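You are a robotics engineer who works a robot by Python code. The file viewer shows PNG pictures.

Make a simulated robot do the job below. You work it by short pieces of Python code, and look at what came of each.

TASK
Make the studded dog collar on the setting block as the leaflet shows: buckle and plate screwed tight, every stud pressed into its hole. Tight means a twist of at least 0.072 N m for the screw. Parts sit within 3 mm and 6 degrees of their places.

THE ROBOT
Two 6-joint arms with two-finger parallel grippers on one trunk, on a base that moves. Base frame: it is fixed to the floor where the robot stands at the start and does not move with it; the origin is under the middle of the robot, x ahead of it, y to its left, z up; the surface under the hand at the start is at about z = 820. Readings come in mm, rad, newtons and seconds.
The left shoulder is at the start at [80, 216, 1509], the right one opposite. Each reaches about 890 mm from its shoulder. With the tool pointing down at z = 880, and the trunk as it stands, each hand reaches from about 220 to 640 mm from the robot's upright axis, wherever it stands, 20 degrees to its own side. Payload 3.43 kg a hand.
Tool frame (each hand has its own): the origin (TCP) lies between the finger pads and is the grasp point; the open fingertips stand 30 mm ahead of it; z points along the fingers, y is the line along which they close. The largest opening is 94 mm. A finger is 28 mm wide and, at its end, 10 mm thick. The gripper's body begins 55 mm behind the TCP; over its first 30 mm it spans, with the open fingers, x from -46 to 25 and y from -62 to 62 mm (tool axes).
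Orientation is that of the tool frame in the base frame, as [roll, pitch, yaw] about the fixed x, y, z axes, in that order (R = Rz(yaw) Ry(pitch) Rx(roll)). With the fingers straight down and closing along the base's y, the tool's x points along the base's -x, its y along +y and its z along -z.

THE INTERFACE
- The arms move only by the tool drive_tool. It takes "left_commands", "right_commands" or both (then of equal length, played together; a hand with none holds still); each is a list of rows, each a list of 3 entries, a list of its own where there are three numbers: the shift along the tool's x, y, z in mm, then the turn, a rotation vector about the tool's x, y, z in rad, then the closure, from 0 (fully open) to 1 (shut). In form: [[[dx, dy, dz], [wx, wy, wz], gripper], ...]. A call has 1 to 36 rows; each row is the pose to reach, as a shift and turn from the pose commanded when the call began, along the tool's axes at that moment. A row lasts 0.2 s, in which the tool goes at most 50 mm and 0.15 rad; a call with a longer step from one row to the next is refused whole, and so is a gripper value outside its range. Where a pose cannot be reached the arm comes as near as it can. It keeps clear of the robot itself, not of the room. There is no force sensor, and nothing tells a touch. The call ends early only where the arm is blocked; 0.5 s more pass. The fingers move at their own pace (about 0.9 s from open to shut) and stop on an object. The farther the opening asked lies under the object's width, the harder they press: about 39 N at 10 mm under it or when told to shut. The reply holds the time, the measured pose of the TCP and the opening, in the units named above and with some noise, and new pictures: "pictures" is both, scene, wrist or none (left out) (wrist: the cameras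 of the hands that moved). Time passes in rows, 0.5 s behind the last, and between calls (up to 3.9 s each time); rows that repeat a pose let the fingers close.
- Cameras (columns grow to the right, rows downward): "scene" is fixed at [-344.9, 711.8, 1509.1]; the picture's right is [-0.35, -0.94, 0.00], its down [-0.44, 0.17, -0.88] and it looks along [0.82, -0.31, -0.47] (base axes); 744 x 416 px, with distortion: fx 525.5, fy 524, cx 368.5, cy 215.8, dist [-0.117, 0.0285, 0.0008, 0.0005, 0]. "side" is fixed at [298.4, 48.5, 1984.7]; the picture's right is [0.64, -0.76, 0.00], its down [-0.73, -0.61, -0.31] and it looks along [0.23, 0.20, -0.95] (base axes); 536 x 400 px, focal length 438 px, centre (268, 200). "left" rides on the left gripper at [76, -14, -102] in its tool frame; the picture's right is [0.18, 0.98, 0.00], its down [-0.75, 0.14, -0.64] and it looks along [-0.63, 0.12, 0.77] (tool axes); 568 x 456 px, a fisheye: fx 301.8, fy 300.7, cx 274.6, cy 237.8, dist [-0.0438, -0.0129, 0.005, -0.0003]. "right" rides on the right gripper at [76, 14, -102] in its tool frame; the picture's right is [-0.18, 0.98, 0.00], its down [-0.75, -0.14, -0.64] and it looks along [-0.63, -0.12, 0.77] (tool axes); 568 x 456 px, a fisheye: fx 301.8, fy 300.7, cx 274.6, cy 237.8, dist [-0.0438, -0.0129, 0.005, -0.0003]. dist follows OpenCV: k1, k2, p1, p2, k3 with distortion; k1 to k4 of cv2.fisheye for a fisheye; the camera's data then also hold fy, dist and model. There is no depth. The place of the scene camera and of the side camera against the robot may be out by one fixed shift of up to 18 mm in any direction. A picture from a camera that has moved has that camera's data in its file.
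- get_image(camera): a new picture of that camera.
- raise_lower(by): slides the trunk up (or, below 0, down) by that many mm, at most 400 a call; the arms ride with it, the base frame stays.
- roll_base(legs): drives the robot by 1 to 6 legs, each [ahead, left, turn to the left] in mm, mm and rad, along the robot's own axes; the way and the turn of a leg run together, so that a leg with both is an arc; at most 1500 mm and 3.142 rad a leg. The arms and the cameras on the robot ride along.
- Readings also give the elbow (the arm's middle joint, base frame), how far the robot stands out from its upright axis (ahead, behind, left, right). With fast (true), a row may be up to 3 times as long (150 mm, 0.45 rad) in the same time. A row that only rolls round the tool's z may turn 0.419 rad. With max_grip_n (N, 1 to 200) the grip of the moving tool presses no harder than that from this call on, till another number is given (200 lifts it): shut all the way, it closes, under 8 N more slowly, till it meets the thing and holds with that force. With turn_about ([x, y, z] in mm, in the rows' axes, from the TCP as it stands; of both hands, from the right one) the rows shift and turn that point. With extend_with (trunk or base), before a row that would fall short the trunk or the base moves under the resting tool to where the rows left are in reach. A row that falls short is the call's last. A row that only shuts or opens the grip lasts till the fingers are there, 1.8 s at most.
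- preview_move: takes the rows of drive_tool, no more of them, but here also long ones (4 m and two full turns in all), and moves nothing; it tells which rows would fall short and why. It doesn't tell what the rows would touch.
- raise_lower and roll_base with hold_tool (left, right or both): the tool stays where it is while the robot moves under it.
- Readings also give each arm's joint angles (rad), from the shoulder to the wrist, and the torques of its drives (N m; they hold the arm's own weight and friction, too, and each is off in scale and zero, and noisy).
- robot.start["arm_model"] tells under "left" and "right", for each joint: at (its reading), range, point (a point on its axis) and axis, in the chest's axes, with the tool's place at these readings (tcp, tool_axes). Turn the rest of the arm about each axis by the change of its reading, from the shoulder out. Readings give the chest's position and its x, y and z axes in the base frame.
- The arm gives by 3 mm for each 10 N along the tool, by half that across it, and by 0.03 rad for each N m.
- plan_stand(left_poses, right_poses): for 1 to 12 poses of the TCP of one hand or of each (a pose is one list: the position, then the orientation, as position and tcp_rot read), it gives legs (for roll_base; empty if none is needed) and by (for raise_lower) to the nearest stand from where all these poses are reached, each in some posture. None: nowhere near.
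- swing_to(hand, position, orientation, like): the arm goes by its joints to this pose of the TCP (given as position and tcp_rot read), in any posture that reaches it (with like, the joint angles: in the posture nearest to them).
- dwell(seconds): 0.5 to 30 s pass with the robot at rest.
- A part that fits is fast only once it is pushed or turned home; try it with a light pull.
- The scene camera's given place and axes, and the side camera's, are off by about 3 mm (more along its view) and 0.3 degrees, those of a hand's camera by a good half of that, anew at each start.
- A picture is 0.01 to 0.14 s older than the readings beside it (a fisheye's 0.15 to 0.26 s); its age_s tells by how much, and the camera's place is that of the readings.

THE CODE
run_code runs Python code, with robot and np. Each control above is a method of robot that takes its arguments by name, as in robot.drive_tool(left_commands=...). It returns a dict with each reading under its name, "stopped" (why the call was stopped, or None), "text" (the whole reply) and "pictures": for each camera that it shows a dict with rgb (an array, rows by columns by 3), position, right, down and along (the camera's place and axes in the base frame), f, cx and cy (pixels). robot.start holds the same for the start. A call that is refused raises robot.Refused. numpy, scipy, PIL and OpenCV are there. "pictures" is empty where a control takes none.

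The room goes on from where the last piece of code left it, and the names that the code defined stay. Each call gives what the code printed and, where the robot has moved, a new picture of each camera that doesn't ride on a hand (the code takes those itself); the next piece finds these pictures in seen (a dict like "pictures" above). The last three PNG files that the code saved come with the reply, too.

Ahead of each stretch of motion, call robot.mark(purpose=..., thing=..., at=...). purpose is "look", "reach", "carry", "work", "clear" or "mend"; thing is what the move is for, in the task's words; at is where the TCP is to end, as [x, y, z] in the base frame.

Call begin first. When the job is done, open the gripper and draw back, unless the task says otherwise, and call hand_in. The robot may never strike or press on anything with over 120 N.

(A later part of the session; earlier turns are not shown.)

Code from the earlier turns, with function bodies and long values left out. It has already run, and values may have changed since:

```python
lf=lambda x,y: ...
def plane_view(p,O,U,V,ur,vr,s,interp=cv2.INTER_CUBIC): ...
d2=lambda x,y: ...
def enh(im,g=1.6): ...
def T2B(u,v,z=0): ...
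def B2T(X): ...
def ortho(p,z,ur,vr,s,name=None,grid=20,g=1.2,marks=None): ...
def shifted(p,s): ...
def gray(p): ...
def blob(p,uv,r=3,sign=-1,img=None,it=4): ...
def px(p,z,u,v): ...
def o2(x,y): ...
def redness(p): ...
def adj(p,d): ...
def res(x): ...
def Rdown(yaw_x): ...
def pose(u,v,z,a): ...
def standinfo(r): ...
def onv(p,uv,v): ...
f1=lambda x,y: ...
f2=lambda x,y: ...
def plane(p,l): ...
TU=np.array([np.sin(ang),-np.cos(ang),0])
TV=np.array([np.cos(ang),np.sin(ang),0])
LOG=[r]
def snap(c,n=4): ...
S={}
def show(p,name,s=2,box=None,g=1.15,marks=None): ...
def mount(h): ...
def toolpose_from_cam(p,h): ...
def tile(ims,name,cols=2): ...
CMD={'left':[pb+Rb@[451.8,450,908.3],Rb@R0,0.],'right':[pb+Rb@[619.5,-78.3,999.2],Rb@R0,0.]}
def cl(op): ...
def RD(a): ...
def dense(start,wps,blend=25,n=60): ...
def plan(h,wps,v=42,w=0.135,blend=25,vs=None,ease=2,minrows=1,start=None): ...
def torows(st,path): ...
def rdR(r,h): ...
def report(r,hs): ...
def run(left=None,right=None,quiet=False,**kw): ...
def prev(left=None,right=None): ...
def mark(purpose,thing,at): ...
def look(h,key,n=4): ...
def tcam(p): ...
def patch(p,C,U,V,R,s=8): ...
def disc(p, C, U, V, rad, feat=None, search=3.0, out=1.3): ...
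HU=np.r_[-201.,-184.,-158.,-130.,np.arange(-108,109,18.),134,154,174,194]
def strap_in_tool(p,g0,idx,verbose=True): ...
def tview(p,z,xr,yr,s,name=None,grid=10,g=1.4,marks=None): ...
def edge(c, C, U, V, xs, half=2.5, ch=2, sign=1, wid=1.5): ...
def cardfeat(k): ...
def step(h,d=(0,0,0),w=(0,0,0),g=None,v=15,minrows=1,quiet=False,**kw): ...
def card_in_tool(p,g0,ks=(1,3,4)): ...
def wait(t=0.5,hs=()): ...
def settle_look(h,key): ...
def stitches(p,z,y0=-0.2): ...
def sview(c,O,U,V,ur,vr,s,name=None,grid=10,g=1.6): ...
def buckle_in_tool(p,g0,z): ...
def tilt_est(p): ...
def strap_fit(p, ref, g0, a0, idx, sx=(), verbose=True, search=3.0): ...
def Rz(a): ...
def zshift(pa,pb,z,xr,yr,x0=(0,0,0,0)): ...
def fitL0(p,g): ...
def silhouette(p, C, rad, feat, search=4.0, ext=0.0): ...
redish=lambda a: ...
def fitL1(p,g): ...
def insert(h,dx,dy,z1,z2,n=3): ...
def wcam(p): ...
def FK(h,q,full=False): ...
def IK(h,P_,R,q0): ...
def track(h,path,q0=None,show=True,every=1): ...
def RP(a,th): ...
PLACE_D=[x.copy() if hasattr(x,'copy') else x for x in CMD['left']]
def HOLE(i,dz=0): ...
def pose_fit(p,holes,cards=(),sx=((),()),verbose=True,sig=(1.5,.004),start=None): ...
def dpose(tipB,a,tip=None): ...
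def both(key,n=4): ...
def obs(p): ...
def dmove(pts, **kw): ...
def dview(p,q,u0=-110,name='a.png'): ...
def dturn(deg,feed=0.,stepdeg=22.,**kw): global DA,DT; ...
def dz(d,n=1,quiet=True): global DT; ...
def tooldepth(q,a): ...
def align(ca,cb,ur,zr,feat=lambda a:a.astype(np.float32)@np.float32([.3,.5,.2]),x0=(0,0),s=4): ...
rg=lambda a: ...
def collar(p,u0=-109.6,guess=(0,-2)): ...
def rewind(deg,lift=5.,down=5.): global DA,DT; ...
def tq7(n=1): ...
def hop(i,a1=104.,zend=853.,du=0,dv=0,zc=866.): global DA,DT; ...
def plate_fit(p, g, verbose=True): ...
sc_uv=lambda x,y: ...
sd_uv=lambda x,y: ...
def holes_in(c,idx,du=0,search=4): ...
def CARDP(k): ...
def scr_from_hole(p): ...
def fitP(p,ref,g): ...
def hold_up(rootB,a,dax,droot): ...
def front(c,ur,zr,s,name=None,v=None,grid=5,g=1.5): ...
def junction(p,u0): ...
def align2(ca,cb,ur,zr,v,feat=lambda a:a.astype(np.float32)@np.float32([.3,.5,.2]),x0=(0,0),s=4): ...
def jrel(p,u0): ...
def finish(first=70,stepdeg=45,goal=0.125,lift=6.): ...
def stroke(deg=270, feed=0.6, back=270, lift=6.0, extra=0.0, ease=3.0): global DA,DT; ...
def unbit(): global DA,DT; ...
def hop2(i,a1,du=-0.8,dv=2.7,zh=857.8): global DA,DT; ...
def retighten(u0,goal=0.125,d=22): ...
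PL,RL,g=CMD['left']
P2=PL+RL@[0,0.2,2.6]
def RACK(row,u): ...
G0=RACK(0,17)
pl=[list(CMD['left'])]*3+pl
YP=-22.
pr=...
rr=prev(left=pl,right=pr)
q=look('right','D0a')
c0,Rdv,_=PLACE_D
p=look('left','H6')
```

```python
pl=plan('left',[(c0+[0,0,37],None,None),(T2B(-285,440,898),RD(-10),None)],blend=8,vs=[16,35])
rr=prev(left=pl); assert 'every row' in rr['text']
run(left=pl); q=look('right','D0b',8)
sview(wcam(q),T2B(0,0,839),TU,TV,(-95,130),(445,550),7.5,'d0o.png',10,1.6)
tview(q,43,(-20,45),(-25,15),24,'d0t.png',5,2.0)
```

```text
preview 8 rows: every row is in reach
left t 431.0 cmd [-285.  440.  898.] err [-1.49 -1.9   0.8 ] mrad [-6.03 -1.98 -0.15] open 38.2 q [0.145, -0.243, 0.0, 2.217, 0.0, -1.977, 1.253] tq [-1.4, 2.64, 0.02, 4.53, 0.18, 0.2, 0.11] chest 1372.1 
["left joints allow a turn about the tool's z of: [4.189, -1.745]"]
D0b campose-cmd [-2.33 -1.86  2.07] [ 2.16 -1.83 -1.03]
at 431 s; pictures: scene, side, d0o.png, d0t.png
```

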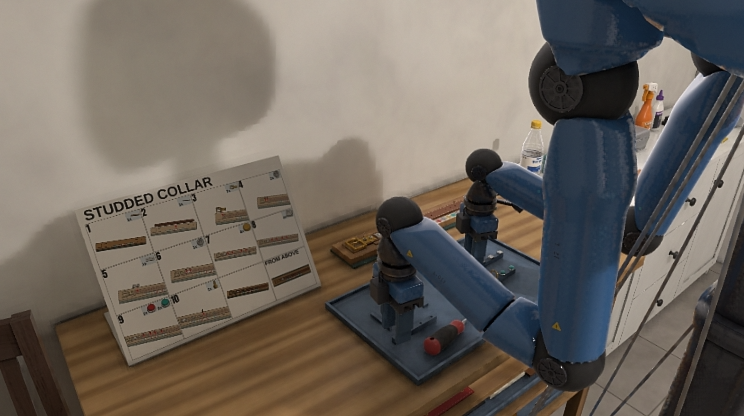

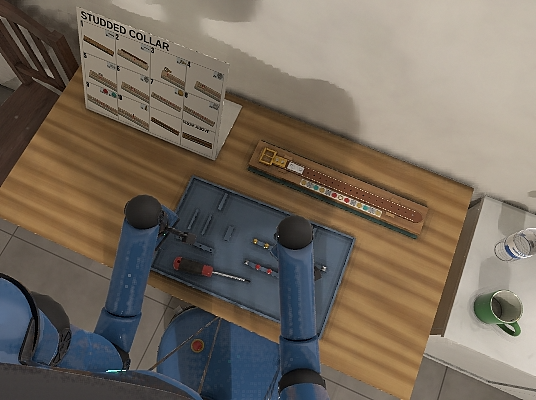

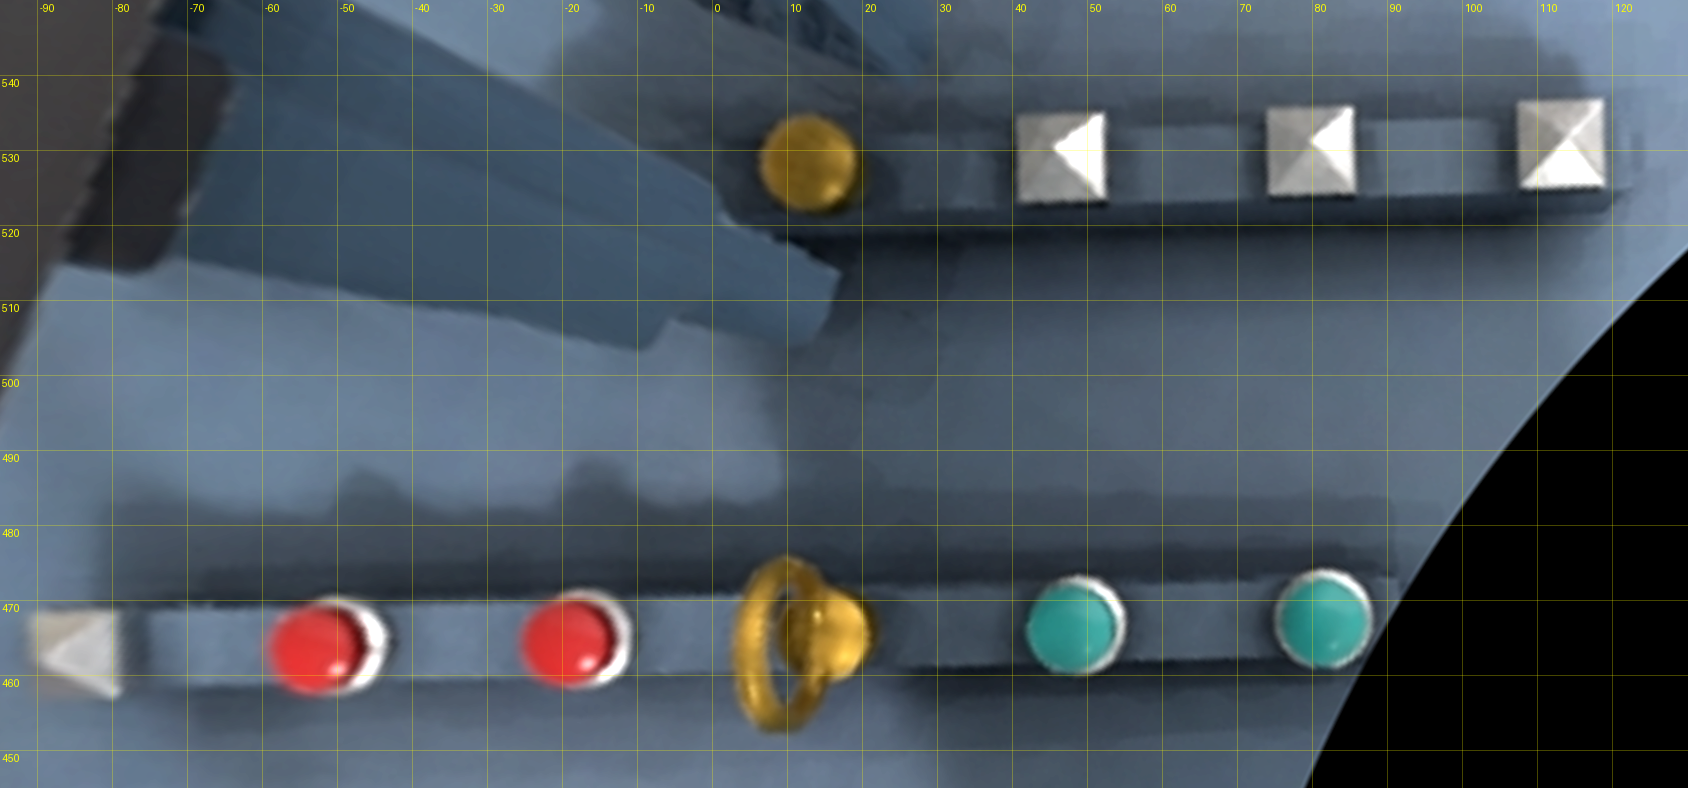

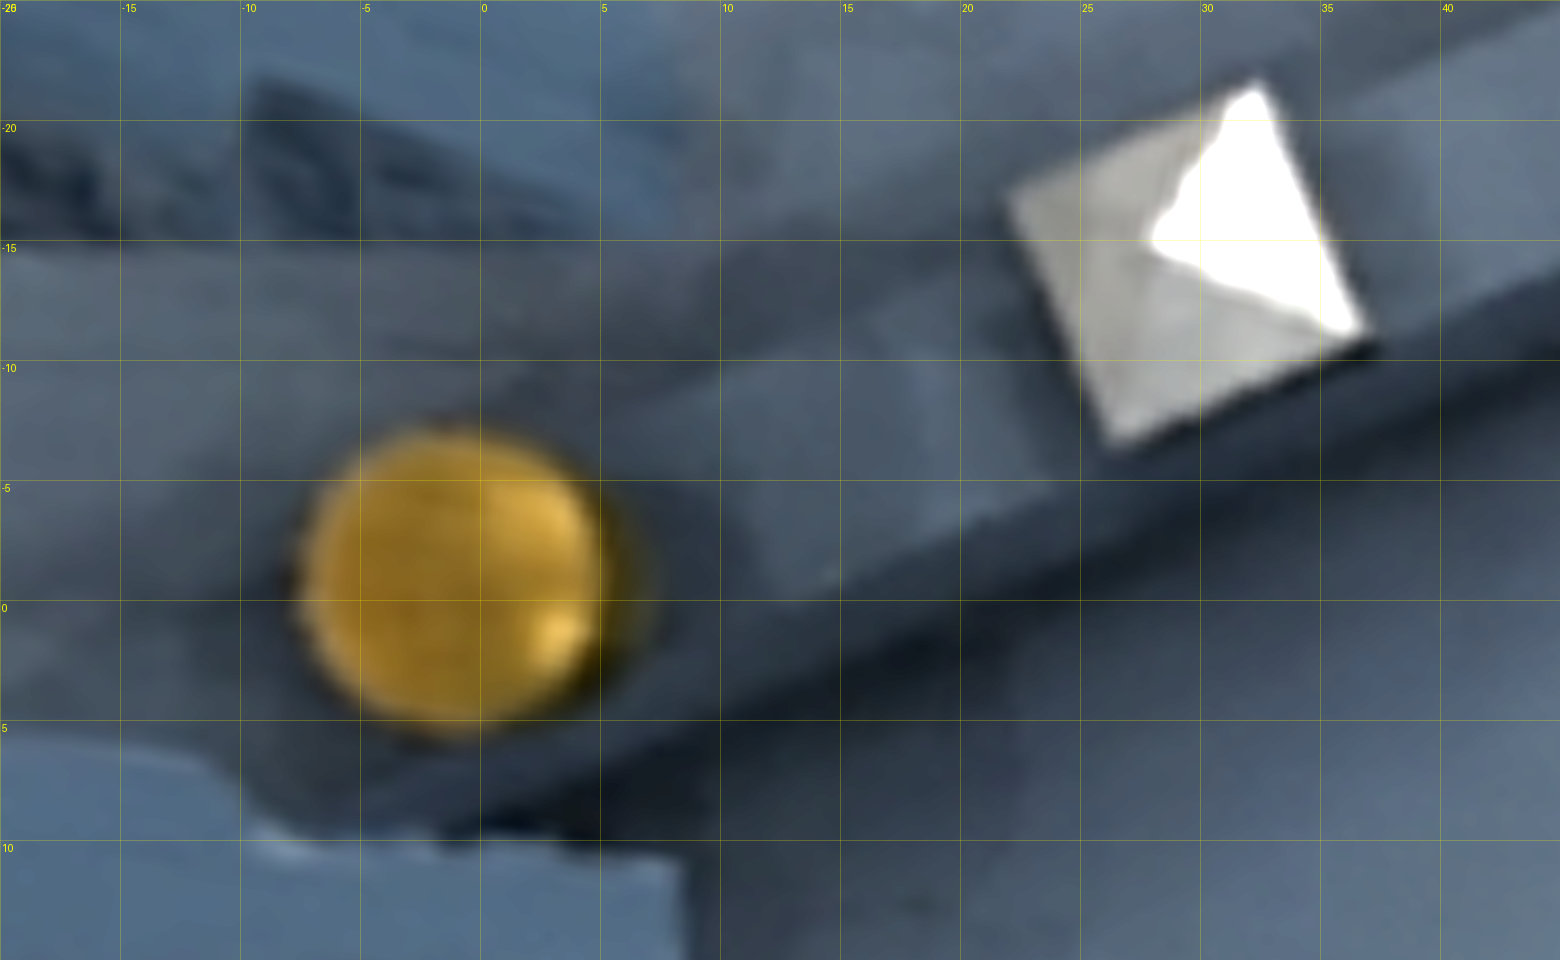

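```python
mark('reach','gold stud',G0+[0,0,30])
step('right',(-0.5,-0.3,12.6),g=cl(17),v=6)
q=settle_look('right','D0c'); report(LOG[-1],['right'])
tview(q,31,(-20,45),(-25,15),24,'d0c.png',5,2.0)
```

```text
right t 431.9 cmd [ 16.65 528.82 869.4 ] err [-0.04  0.85  0.  ] mrad [ 1.28 -3.75 -1.7 ] open 16.6 q [-0.45, 0.08, 0.0, 1.794, -0.002, -1.874, -0.737] tq [3.35, 15.5, 0.88, 10.33, -0.04, -0.08, -0.29] chest 1372.1 
["right joints allow a turn about the tool's z of: [3.665, -2.269]"]
D0c campose-cmd [-1.23 -0.86  1.58] [ 1.9  -4.65 -1.79]
right t 432.4 cmd [ 16.65 528.82 869.4 ] err [-0.07  0.75  0.3 ] mrad [ 1.28 -3.75 -1.7 ] open 16.6 q [-0.45, 0.08, 0.0, 1.794, -0.002, -1.874, -0.737] tq [3.29, 15.8, 1.02, 10.2, -0.04, -0.16, -0.25] chest 1372.1
at 432 s; pictures: scene, side, d0c.png
```

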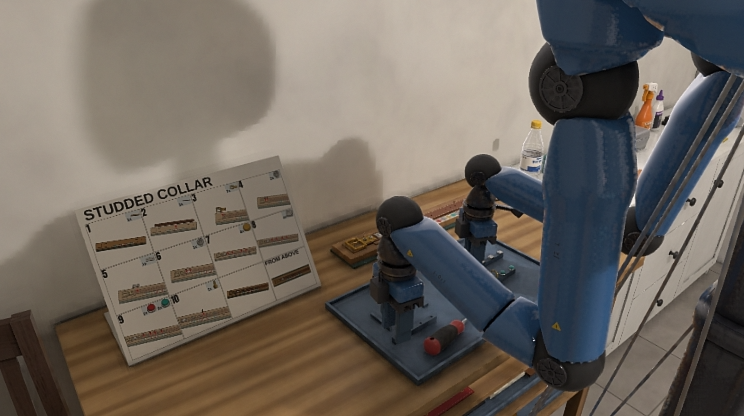

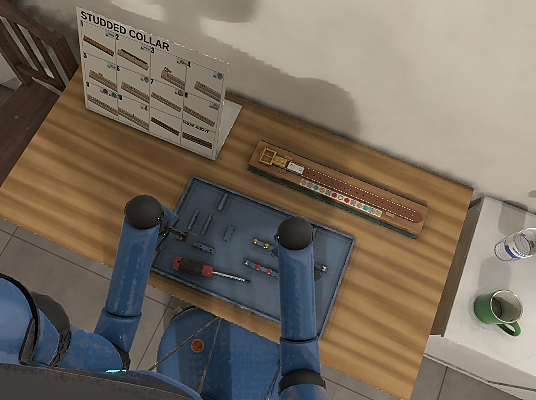

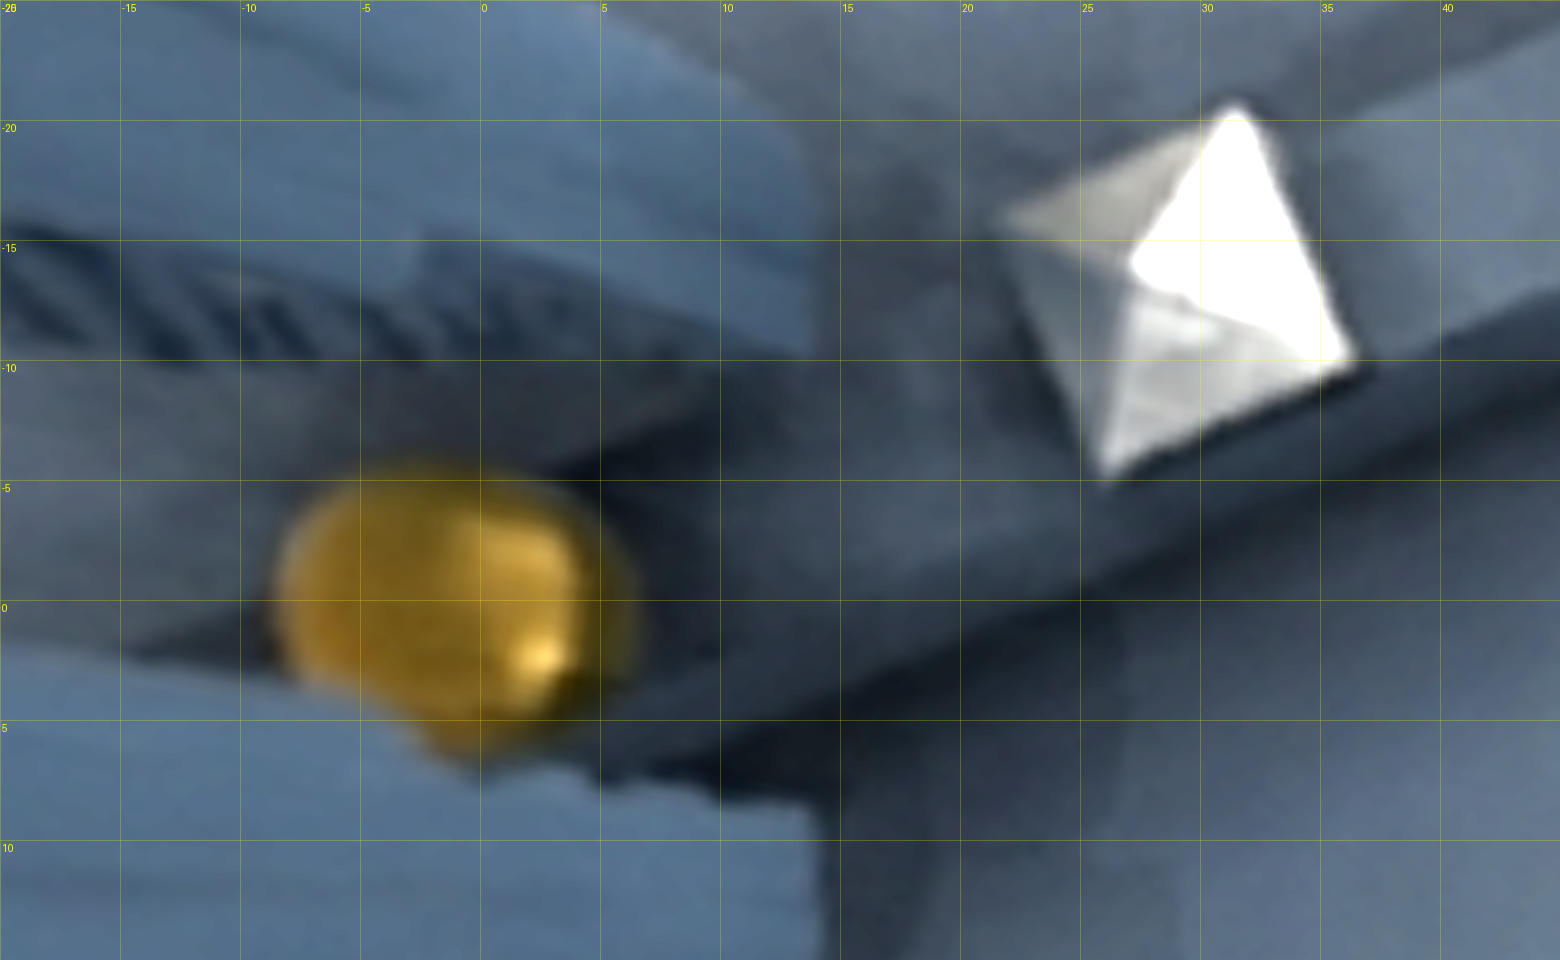

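```python
def rack_axes(p,yaw_T=1.4):
    t,R=toolpose_from_cam(p,'right'); U=R.T@(np.cos(np.radians(yaw_T))*TU+np.sin(np.radians(yaw_T))*TV); n=tilt_est(p); U-=n*(U@n); U/=np.linalg.norm(U); return U,np.cross(n,U),n
for k,z0,c0_ in(('D0b',40,(0.3,-0.5)),('D0c',28,(0,0.5))):
    p=S[k]; c=tcam(p); U,V,n=rack_axes(p); out=[]
    for j in(1,2,3):
        C=np.r_[c0_,z0]+32*j*U
        e=[edge(c,C+5.6*s*A,B,s*A,[-2.5,0,2.5],half=2.5,ch=0,sign=-1,wid=1.0)[:,1].mean()+5.6 for A,B,s in((U,V,1),(U,V,-1),(V,U,1),(V,U,-1))]
        out.append(e); print(k,j,np.round(e,2),'size',round(e[0]+e[1],2),round(e[2]+e[3],2),'cen',round((e[0]-e[1])/2,2),round((e[2]-e[3])/2,2))
tile([sview(tcam(S['D0c']),[0,0.5,28],*rack_axes(S['D0c'])[:2],(-12,108),(-12,12),14,None,4,1.8)],'d0d.png',1)
```

```text
D0b 1 [6.17 4.93 5.74 4.8 ] size 11.09 10.54 cen 0.62 0.47
D0b 2 [6.35 4.69 5.62 5.52] size 11.04 11.15 cen 0.83 0.05
D0b 3 [6.6  4.43 5.43 5.65] size 11.03 11.08 cen 1.08 -0.11
D0c 1 [5.97 5.2  5.79 4.87] size 11.17 10.66 cen 0.38 0.46
D0c 2 [6.44 4.71 5.68 5.56] size 11.15 11.24 cen 0.87 0.06
D0c 3 [7.   4.17 5.51 5.64] size 11.17 11.15 cen 1.41 -0.07
at 432 s; pictures: d0d.png
```

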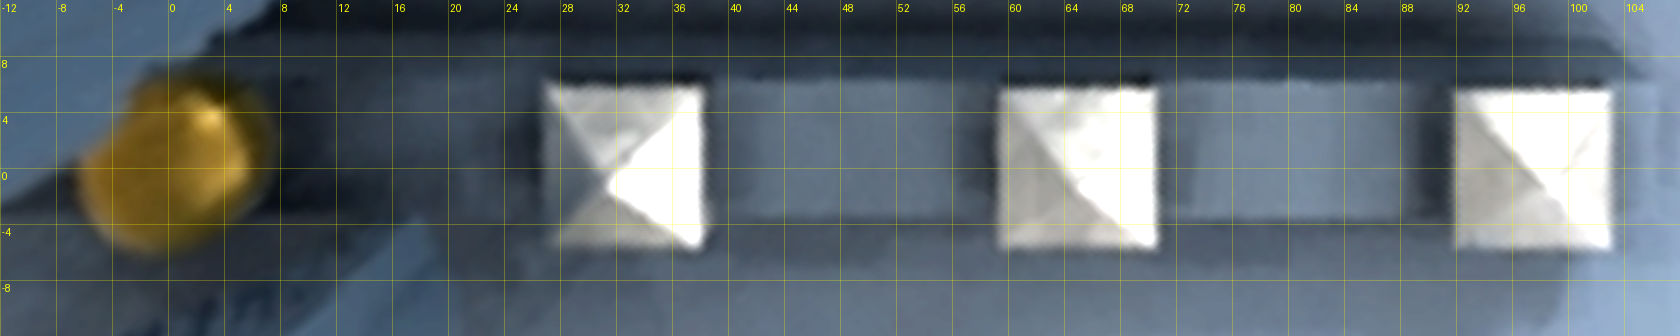

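```python
p0,Rc,g=CMD['right']; P1=p0+Rc@[0,0.6,-1.1]
run(right=[[P1,Rc,g],[P1,Rc,1.0]],max_grip_n=200)
q=look('right','D0e')
def pyr_plane(p,c0_,z0,js=(1,2,3),verbose=True):
    c=tcam(p); U,V,n=rack_axes(p); cen=[]
    for j in js:
        C=np.r_[c0_,z0]+32*j*U
        e=[edge(c,C+5.5*s*A,B,s*A,[-2.5,0,2.5],half=2.5,ch=0,sign=-1,wid=1.0)[:,1].mean()+5.5 for A,B,s in((U,V,1),(U,V,-1),(V,U,1),(V,U,-1))]
        cen.append(C+(e[0]-e[1])/2*U+(e[2]-e[3])/2*V)
    cen=np.array(cen); pitch=np.polyfit(js,cen@U,1)[0]; cam=c['position']; P_=cam+(cen-cam)*32/pitch
    o=(P_-32*np.array(js)[:,None]*U).mean(0)
    if verbose: print('rim-top centre of the stud',o,'pitch',pitch)
    return o
o=pyr_plane(q,(0,0),27)
tview(q,o[2],(-16,16),(-12,12),30,'d0e.png',2,2.2)
```

```text
right t 433.3 cmd [ 16.42 528.26 870.5 ] err [-0.75 -1.34  0.2 ] mrad [ 1.28 -3.75 -1.7 ] open 10.4 q [-0.452, 0.08, 0.0, 1.798, -0.002, -1.878, -0.735] tq [3.19, 16.11, 0.91, 9.76, -0.09, -0.09, -0.32] chest 1372.1 
["right joints allow a turn about the tool's z of: [3.665, -2.269]"]
D0e campose-cmd [-0.29 -1.44  1.88] [ 0.48 -2.19 -2.17]
rim-top centre of the stud [ 1.44 -0.11 26.85] pitch 32.03752763240156
at 433 s; pictures: scene, side, d0e.png
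```

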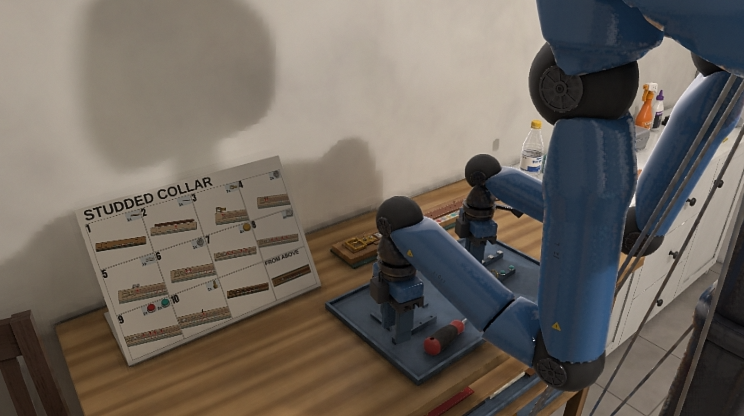

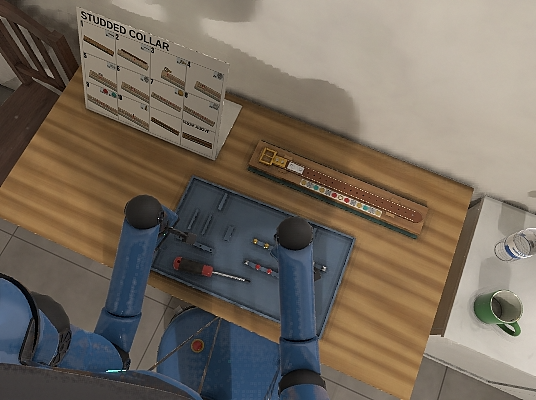

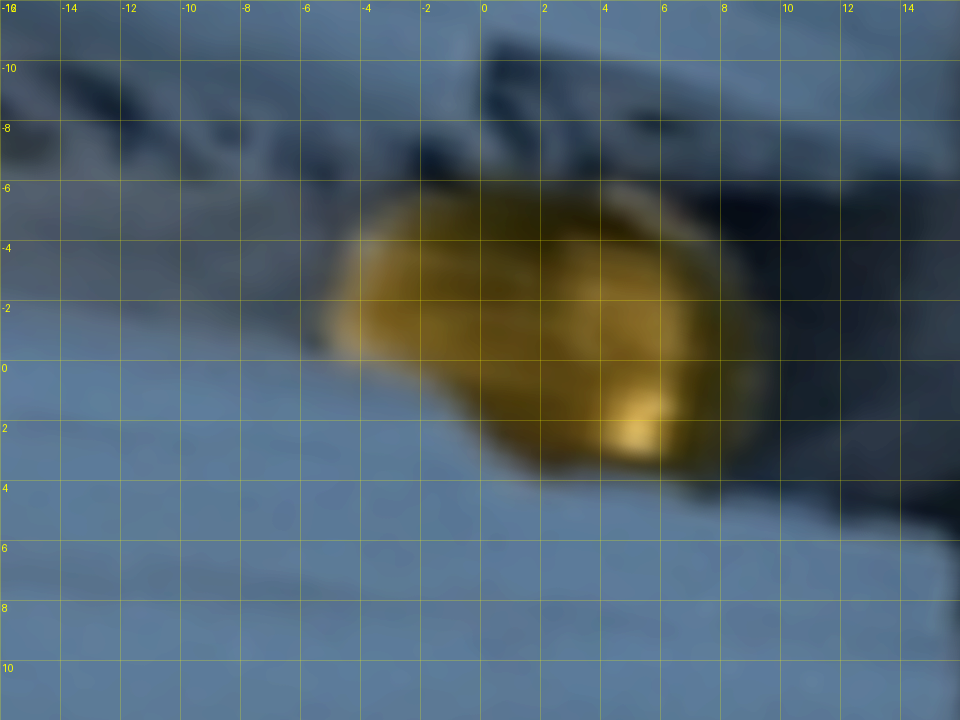

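```python
def carry_to(i,sx,zh=890.5,off=(0.,0.),thing='gold stud',a=-0.1,zc=899.):
    c0=B2T(CMD['right'][0]); h=B2T(HOLE(i)); u=h[0]-sx+off[0]; v=h[1]+off[1]
    mark('carry',thing,T2B(u,v,881))
    pl=plan('right',[(T2B(c0[0],c0[1],zc),None,None),(T2B(u,v,zc+4),RD(a),None),(T2B(u,v,zh),RD(a),None)],blend=[10,8],vs=[14,42,11])
    rr=prev(right=pl); assert 'every row' in rr['text']
    run(right=pl)
def fitH(p,i,g,idx=None,verbose=True):
    if idx is None: idx=[j for j in range(4,20) if j!=i and j not in FILLED and -40<HU[j]-HU[i]<76 and not(-32<HU[j]-HU[i]<12)]
    xs=np.arange(22,66,3.)
    h,yw,_=strap_fit(p,i,g,0,idx,(xs,xs),verbose=verbose); return h,yw
FILLED=set()
carry_to(16,1.3,off=(0.3,1.0))
q=settle_look('right','D0f'); h,yw=fitH(q,16,[1.3,-0.2,40],[17,18,19])
tile([tview(q,h[2],(-30,75),(-20,20),14,None,5,1.8),tview(q,26.85,(-16,16),(-10,10),28,None,2,2.2)],'d0f.png',1)
```

```text
preview 12 rows: every row is in reach
right t 436.2 cmd [192.8 757.4 890.5] err [-1.31  1.27 -0.9 ] mrad [-1.6  -6.    1.07] open 10.4 q [0.016, 0.665, 0.0, 0.97, -0.007, -1.635, -1.588] tq [2.94, 27.84, 0.7, 10.05, -0.04, -0.15, -0.17] chest 1372.1 
["right joints allow a turn about the tool's z of: [4.538, -1.396]"]
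D0f campose-cmd [-0.88  0.63  0.14] [-0.48 -7.27  0.82]
strapfit ref 16 [ 1.59  1.39 39.52] yaw 5.8 tilt [ 0.79 -0.11] holes [17, 18, 19] 30 rms 0.29
at 437 s; pictures: scene, side, d0f.png
```

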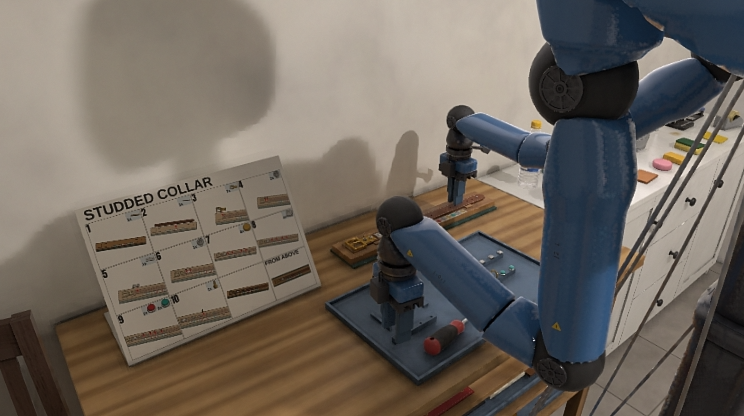

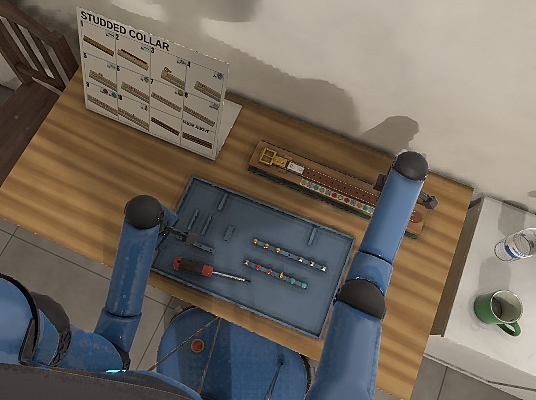

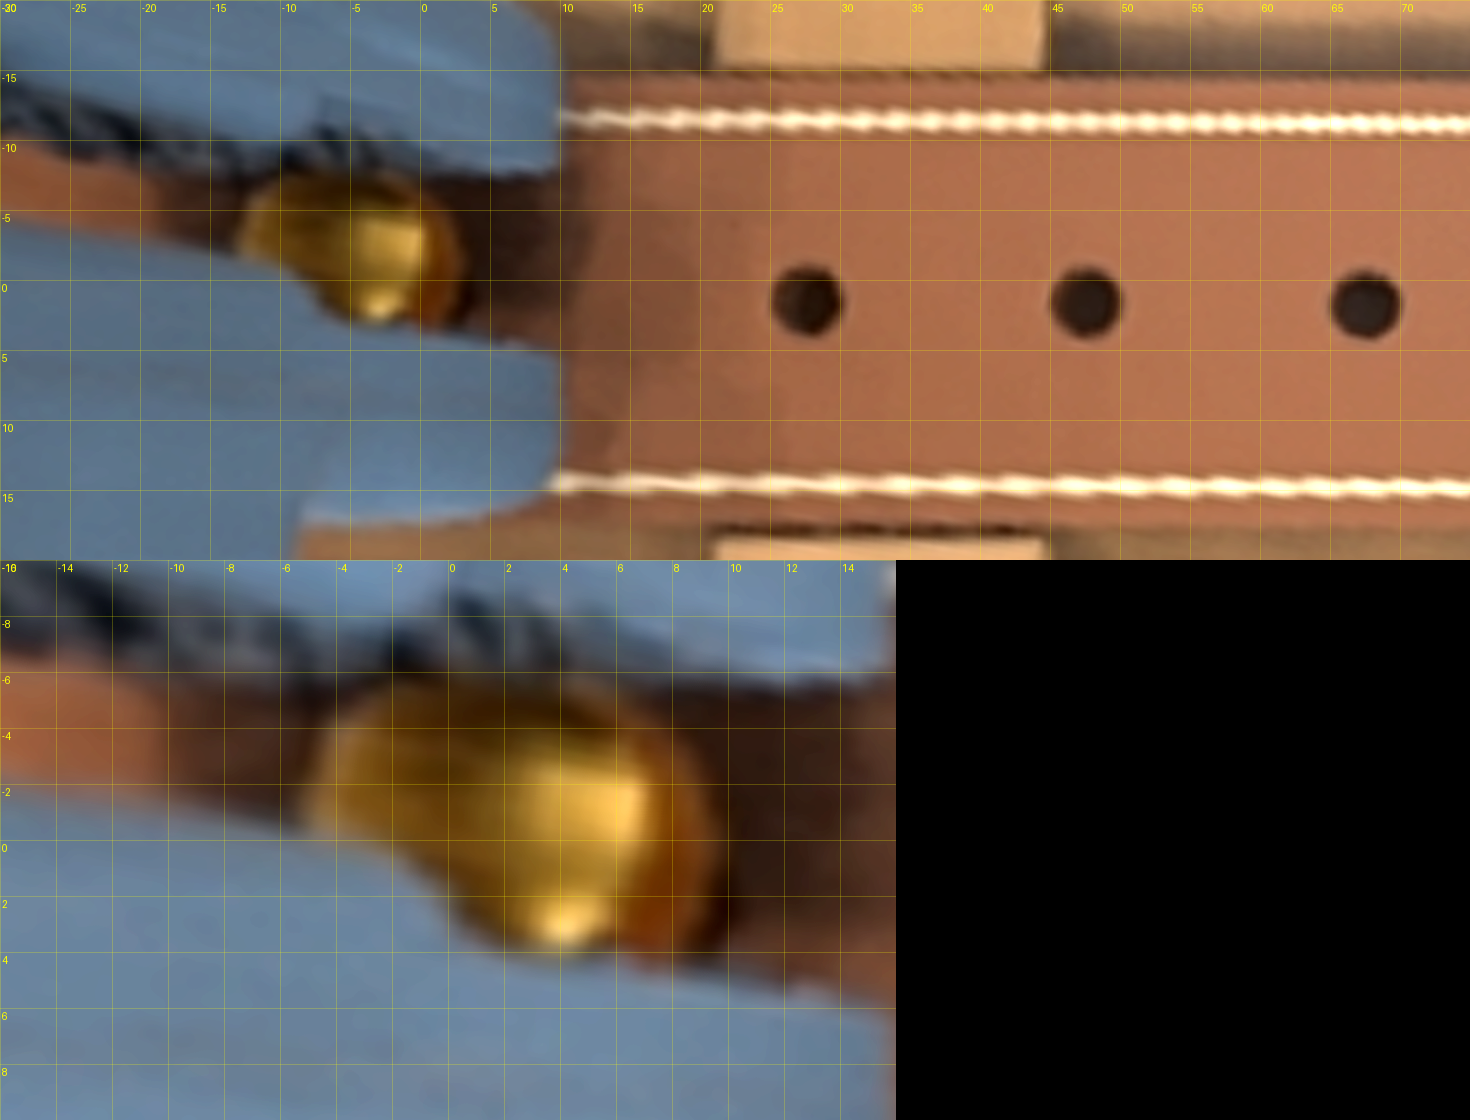

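```python
def status(p,i,g,idx=None):
    h,yw=fitH(p,i,g,idx,verbose=False); r=LOG[-1]
    print('hole',h.round(2),'yaw %.1f'%(yw*1000),'cmd z %.1f'%CMD['right'][0][2],'read z',r['right_position'][2],'tq',r['right_joint torques'],'open',r['right_opening']); return h
p0,Rc,g=CMD['right']
run(right=[[p0+Rc@[0.2,1.55,0.5],Rc,g],[p0+Rc@[0.2,1.55,2.0],Rc,g],[p0+Rc@[0.2,1.55,3.5],Rc,g]])
q=settle_look('right','D0g'); h=status(q,16,[1.4,-0.2,36],[17,18,19])
```

```text
right t 437.5 cmd [193.   755.85 887.  ] err [-1.93  1.07  0.1 ] mrad [-1.6  -6.    1.07] open 10.4 q [0.016, 0.656, 0.0, 0.977, -0.007, -1.635, -1.588] tq [3.2, 28.09, 1.12, 10.75, -0.1, -0.19, -0.27] chest 1372.1 
["right joints allow a turn about the tool's z of: [4.538, -1.396]"]
D0g campose-cmd [-1.6  -1.53 -0.51] [-2.12 -6.4   1.09]
hole [ 1.37 -1.08 36.93] yaw 5.5 cmd z 887.0 read z 887.1 tq [2.8, 28.68, 0.62, 9.94, -0.1, -0.12, -0.28] open 10.4
at 438 s; pictures: scene, side
```

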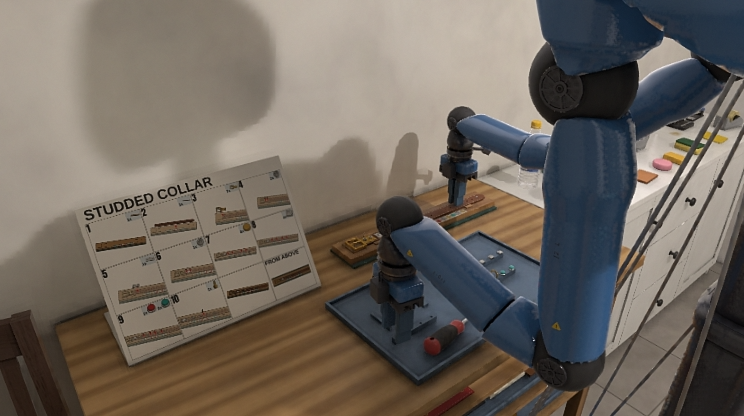

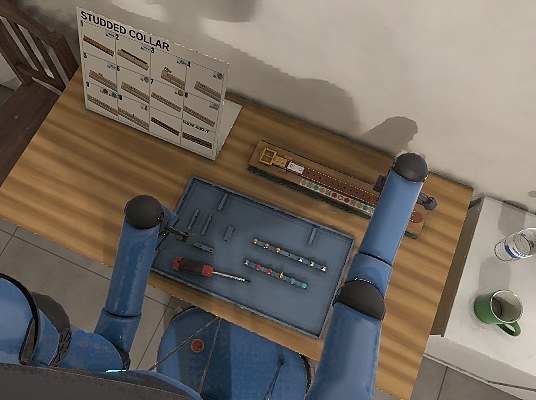

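```python
p0,Rc,g=CMD['right']
run(right=[[p0+Rc@[0,-0.7,0.3],Rc,g],[p0+Rc@[0,-0.7,2.0],Rc,g]],quiet=True)
q=settle_look('right','D0h'); h=status(q,16,[1.4,-0.2,35],[17,18,19])
```

```text
["right joints allow a turn about the tool's z of: [4.538, -1.396]"]
D0h campose-cmd [-1.59 -0.44  0.08] [-0.34 -6.8   1.89]
hole [ 1.72 -0.17 35.46] yaw 5.5 cmd z 885.0 read z 885.0 tq [3.06, 29.38, 0.71, 9.96, -0.14, -0.13, -0.2] open 10.4
at 439 s; pictures: scene, side
```

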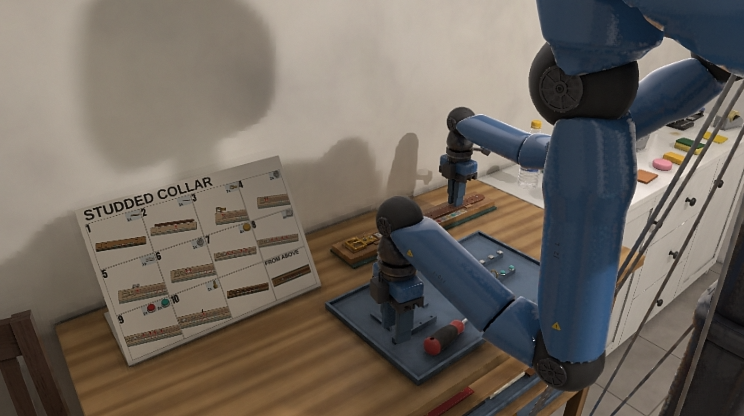

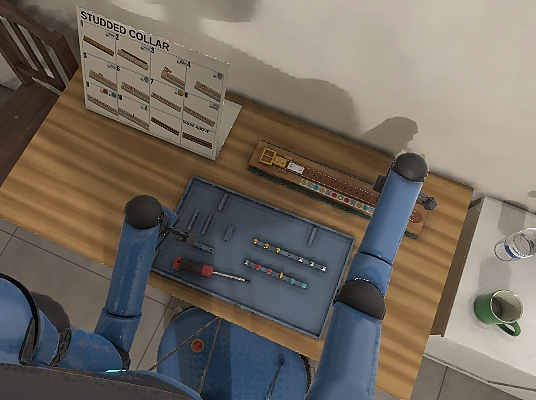

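```python
mark('work','gold stud',CMD['right'][0]-[0,0,7])
p0,Rc,g=CMD['right']
run(right=[[p0+Rc@[0.2,0,z],Rc,g] for z in(1.3,2.7,4.0)],quiet=True)
q=settle_look('right','D0i'); h=status(q,16,[1.4,-0.2,32],[17,18,19])
tile([tview(S['D0f'],26.85,(-16,16),(-10,10),24,None,2,2.2),tview(q,26.85,(-16,16),(-10,10),24,None,2,2.2)],'d0i.png')
```

```text
["right joints allow a turn about the tool's z of: [4.538, -1.396]"]
D0i campose-cmd [-1.06 -0.67  1.52] [ 0.3  -7.69  1.91]
hole [ 1.2   0.01 31.5 ] yaw 5.5 cmd z 881.0 read z 880.9 tq [3.26, 27.97, 0.28, 9.63, -0.13, -0.13, -0.23] open 10.4
at 441 s; pictures: scene, side, d0i.png
```

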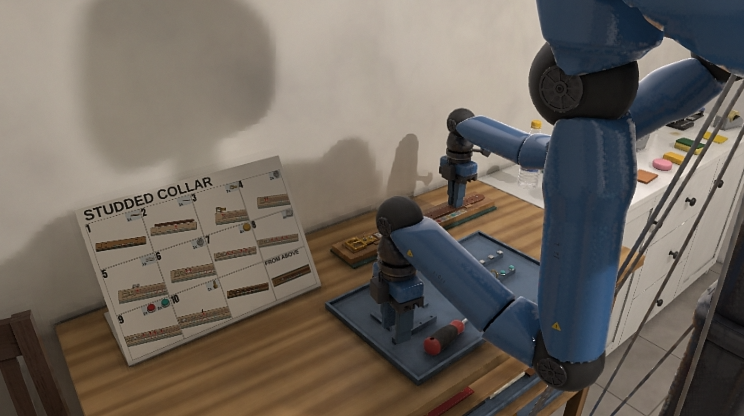

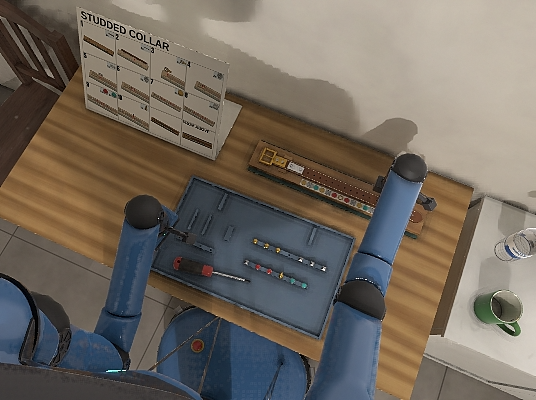

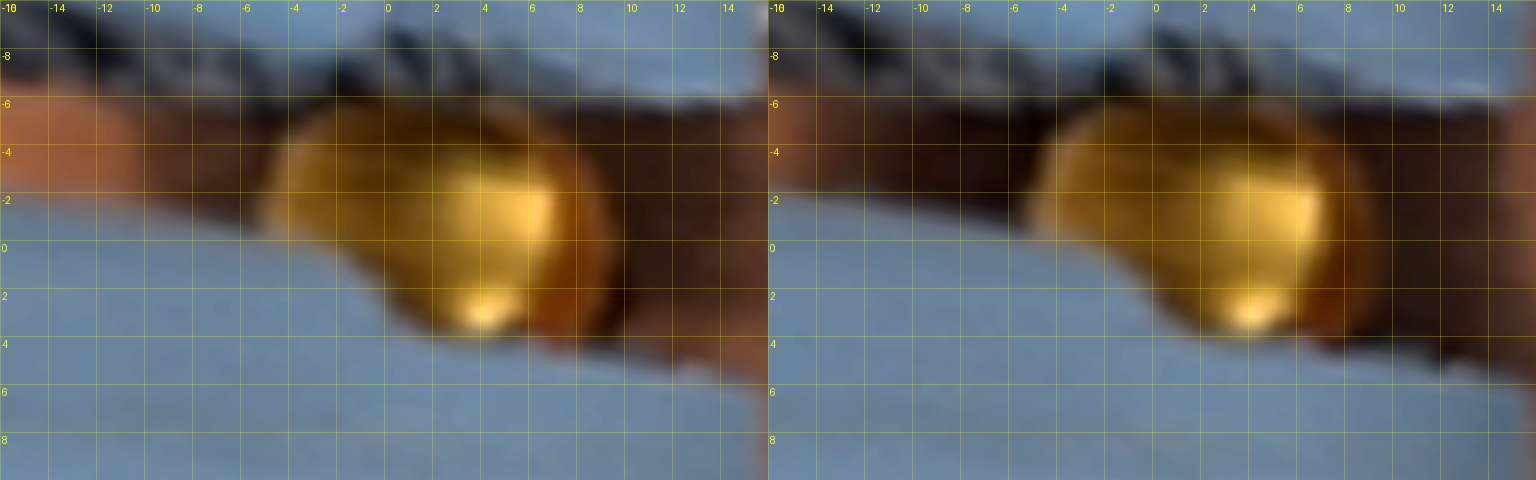

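```python
p0,Rc,g=CMD['right']
run(right=[[p0+Rc@[0,0,z],Rc,g] for z in(2,4.0)],quiet=True)
q=settle_look('right','D0j'); h=status(q,16,[1.4,-0.2,31],[17,18,19])
tile([tview(S['D0i'],26.85,(-16,16),(-10,10),24,None,2,2.2),tview(q,26.85,(-16,16),(-10,10),24,None,2,2.2)],'d0j.png')
```

```text
["right joints allow a turn about the tool's z of: [4.538, -1.396]"]
D0j campose-cmd [-1.44 -1.12  4.57] [ 0.9  -4.53  0.68]
hole [ 1.62 -0.12 30.38] yaw 5.2 cmd z 877.0 read z 881.1 tq [4.32, 25.18, 1.08, 8.08, -0.55, -0.08, -0.27] open 10.4
at 442 s; pictures: scene, side, d0j.png
```

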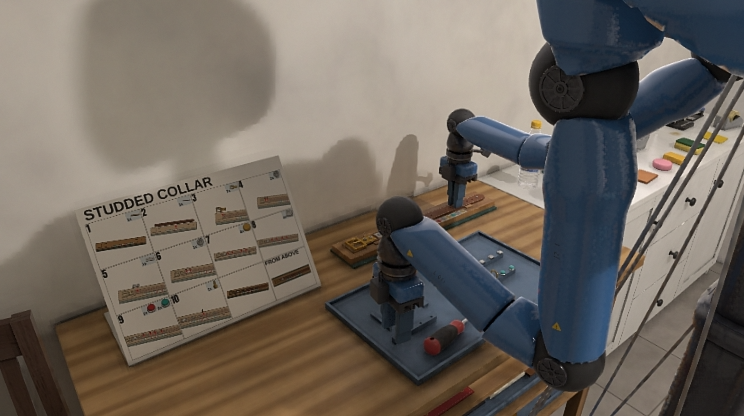

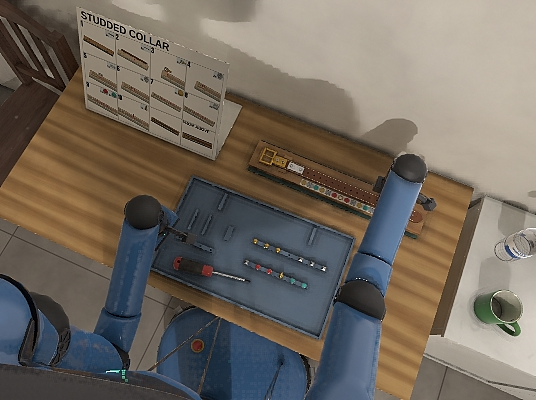

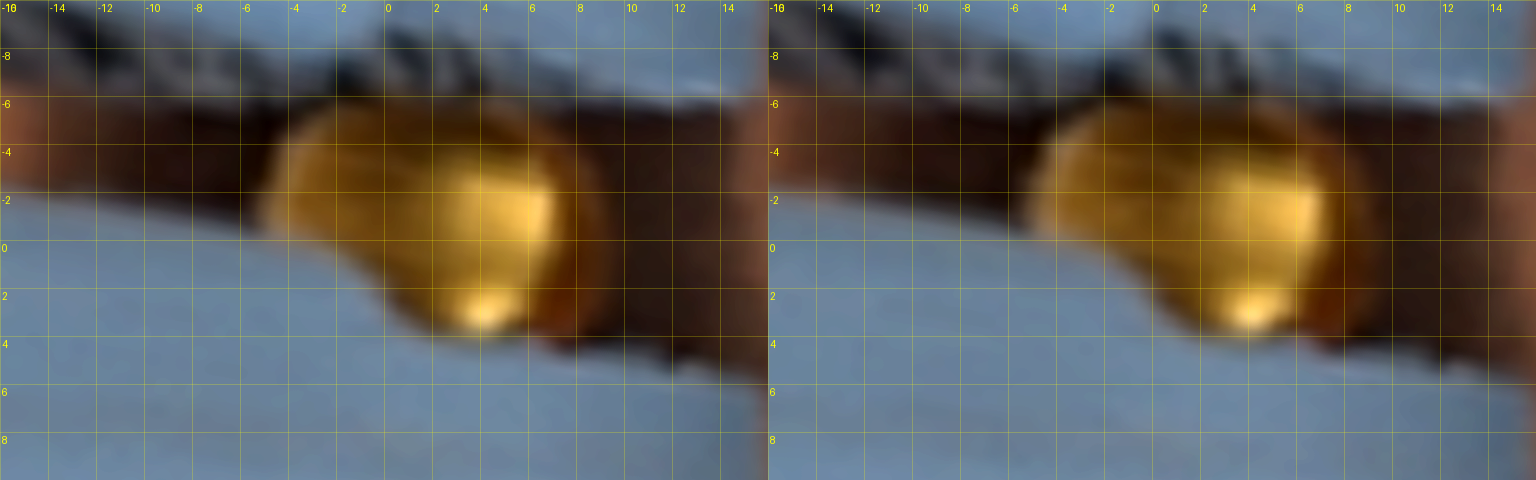

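```python
p0,Rc,g=CMD['right']
run(right=[[p0+Rc@[0,0,z],Rc,g] for z in(2.5,5.0)],quiet=True)
q=settle_look('right','D0k'); h=status(q,16,[1.4,-0.2,31],[17,18,19])
tile([tview(S['D0i'],26.85,(-16,16),(-10,10),24,None,2,2.2),tview(q,26.85,(-16,16),(-10,10),24,None,2,2.2)],'d0k.png')
```

```text
["right joints allow a turn about the tool's z of: [4.538, -1.396]"]
D0k campose-cmd [-1.1  -0.39  8.15] [1.08 0.44 1.65]
hole [ 1.61 -0.11 30.33] yaw 5.2 cmd z 872.0 read z 881.0 tq [3.71, 19.65, 0.96, 5.66, -0.36, 0.38, -0.24] open 10.4
at 443 s; pictures: scene, side, d0k.png
```

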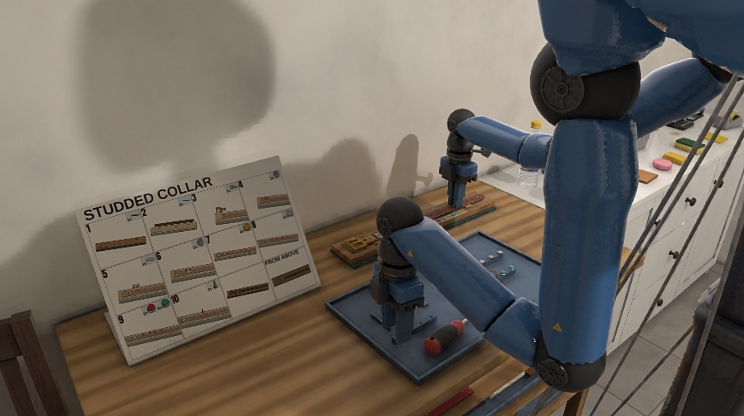

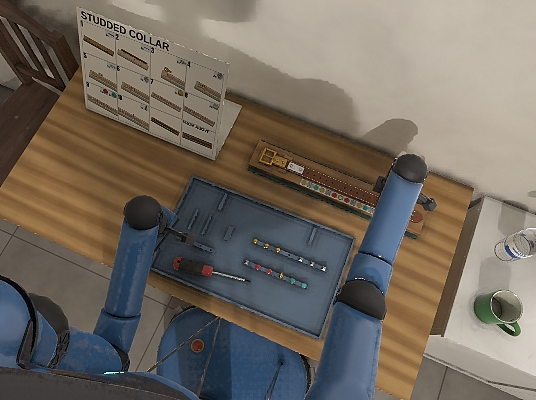

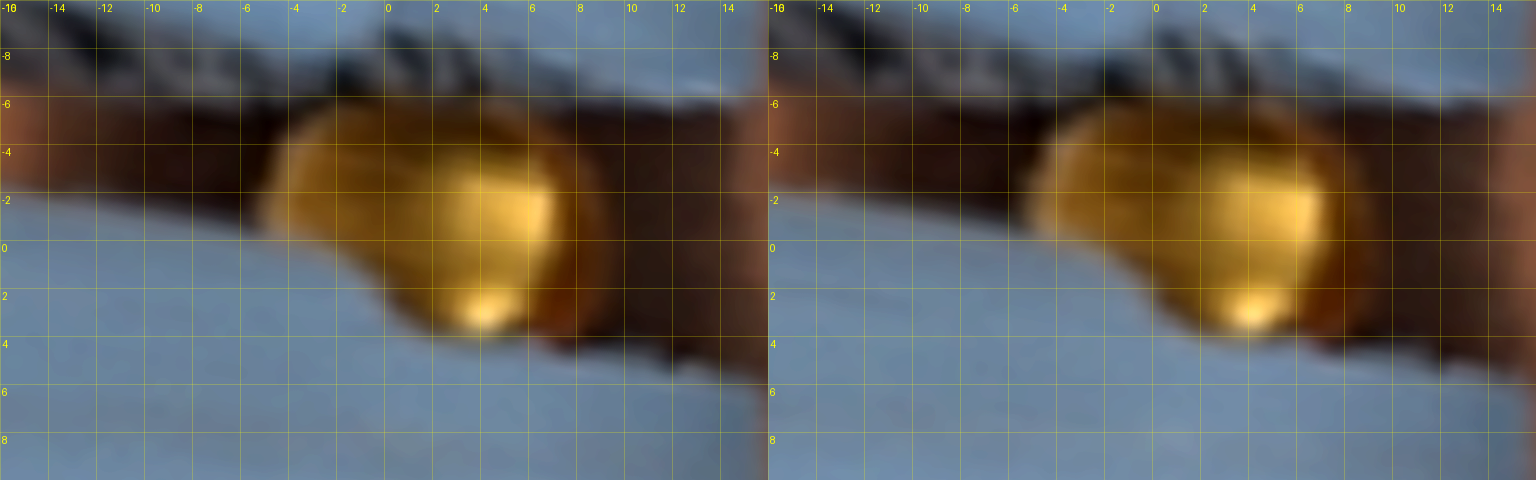

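```python
p0,Rc,g=CMD['right']
run(right=[[p0+[0,0,z],Rc,g] for z in(4,8,10.5)],quiet=True)
q=settle_look('right','D0l'); h=status(q,16,[1.4,-0.2,31],[17,18,19])
tile([tview(S['D0k'],30.3,(-30,85),(-45,45),7,None,5,1.6),tview(q,30.3,(-30,85),(-45,45),7,None,5,1.6)],'d0l.png')
```

```text
["right joints allow a turn about the tool's z of: [4.538, -1.396]"]
D0l campose-cmd [-0.59 -0.66  0.44] [-2.85  1.03  1.77]
hole [ 1.66 -0.1  30.2 ] yaw 4.5 cmd z 882.5 read z 881.9 tq [3.7, 29.64, 1.04, 9.52, -0.31, -0.05, -0.29] open 10.4
at 444 s; pictures: scene, side, d0l.png
```

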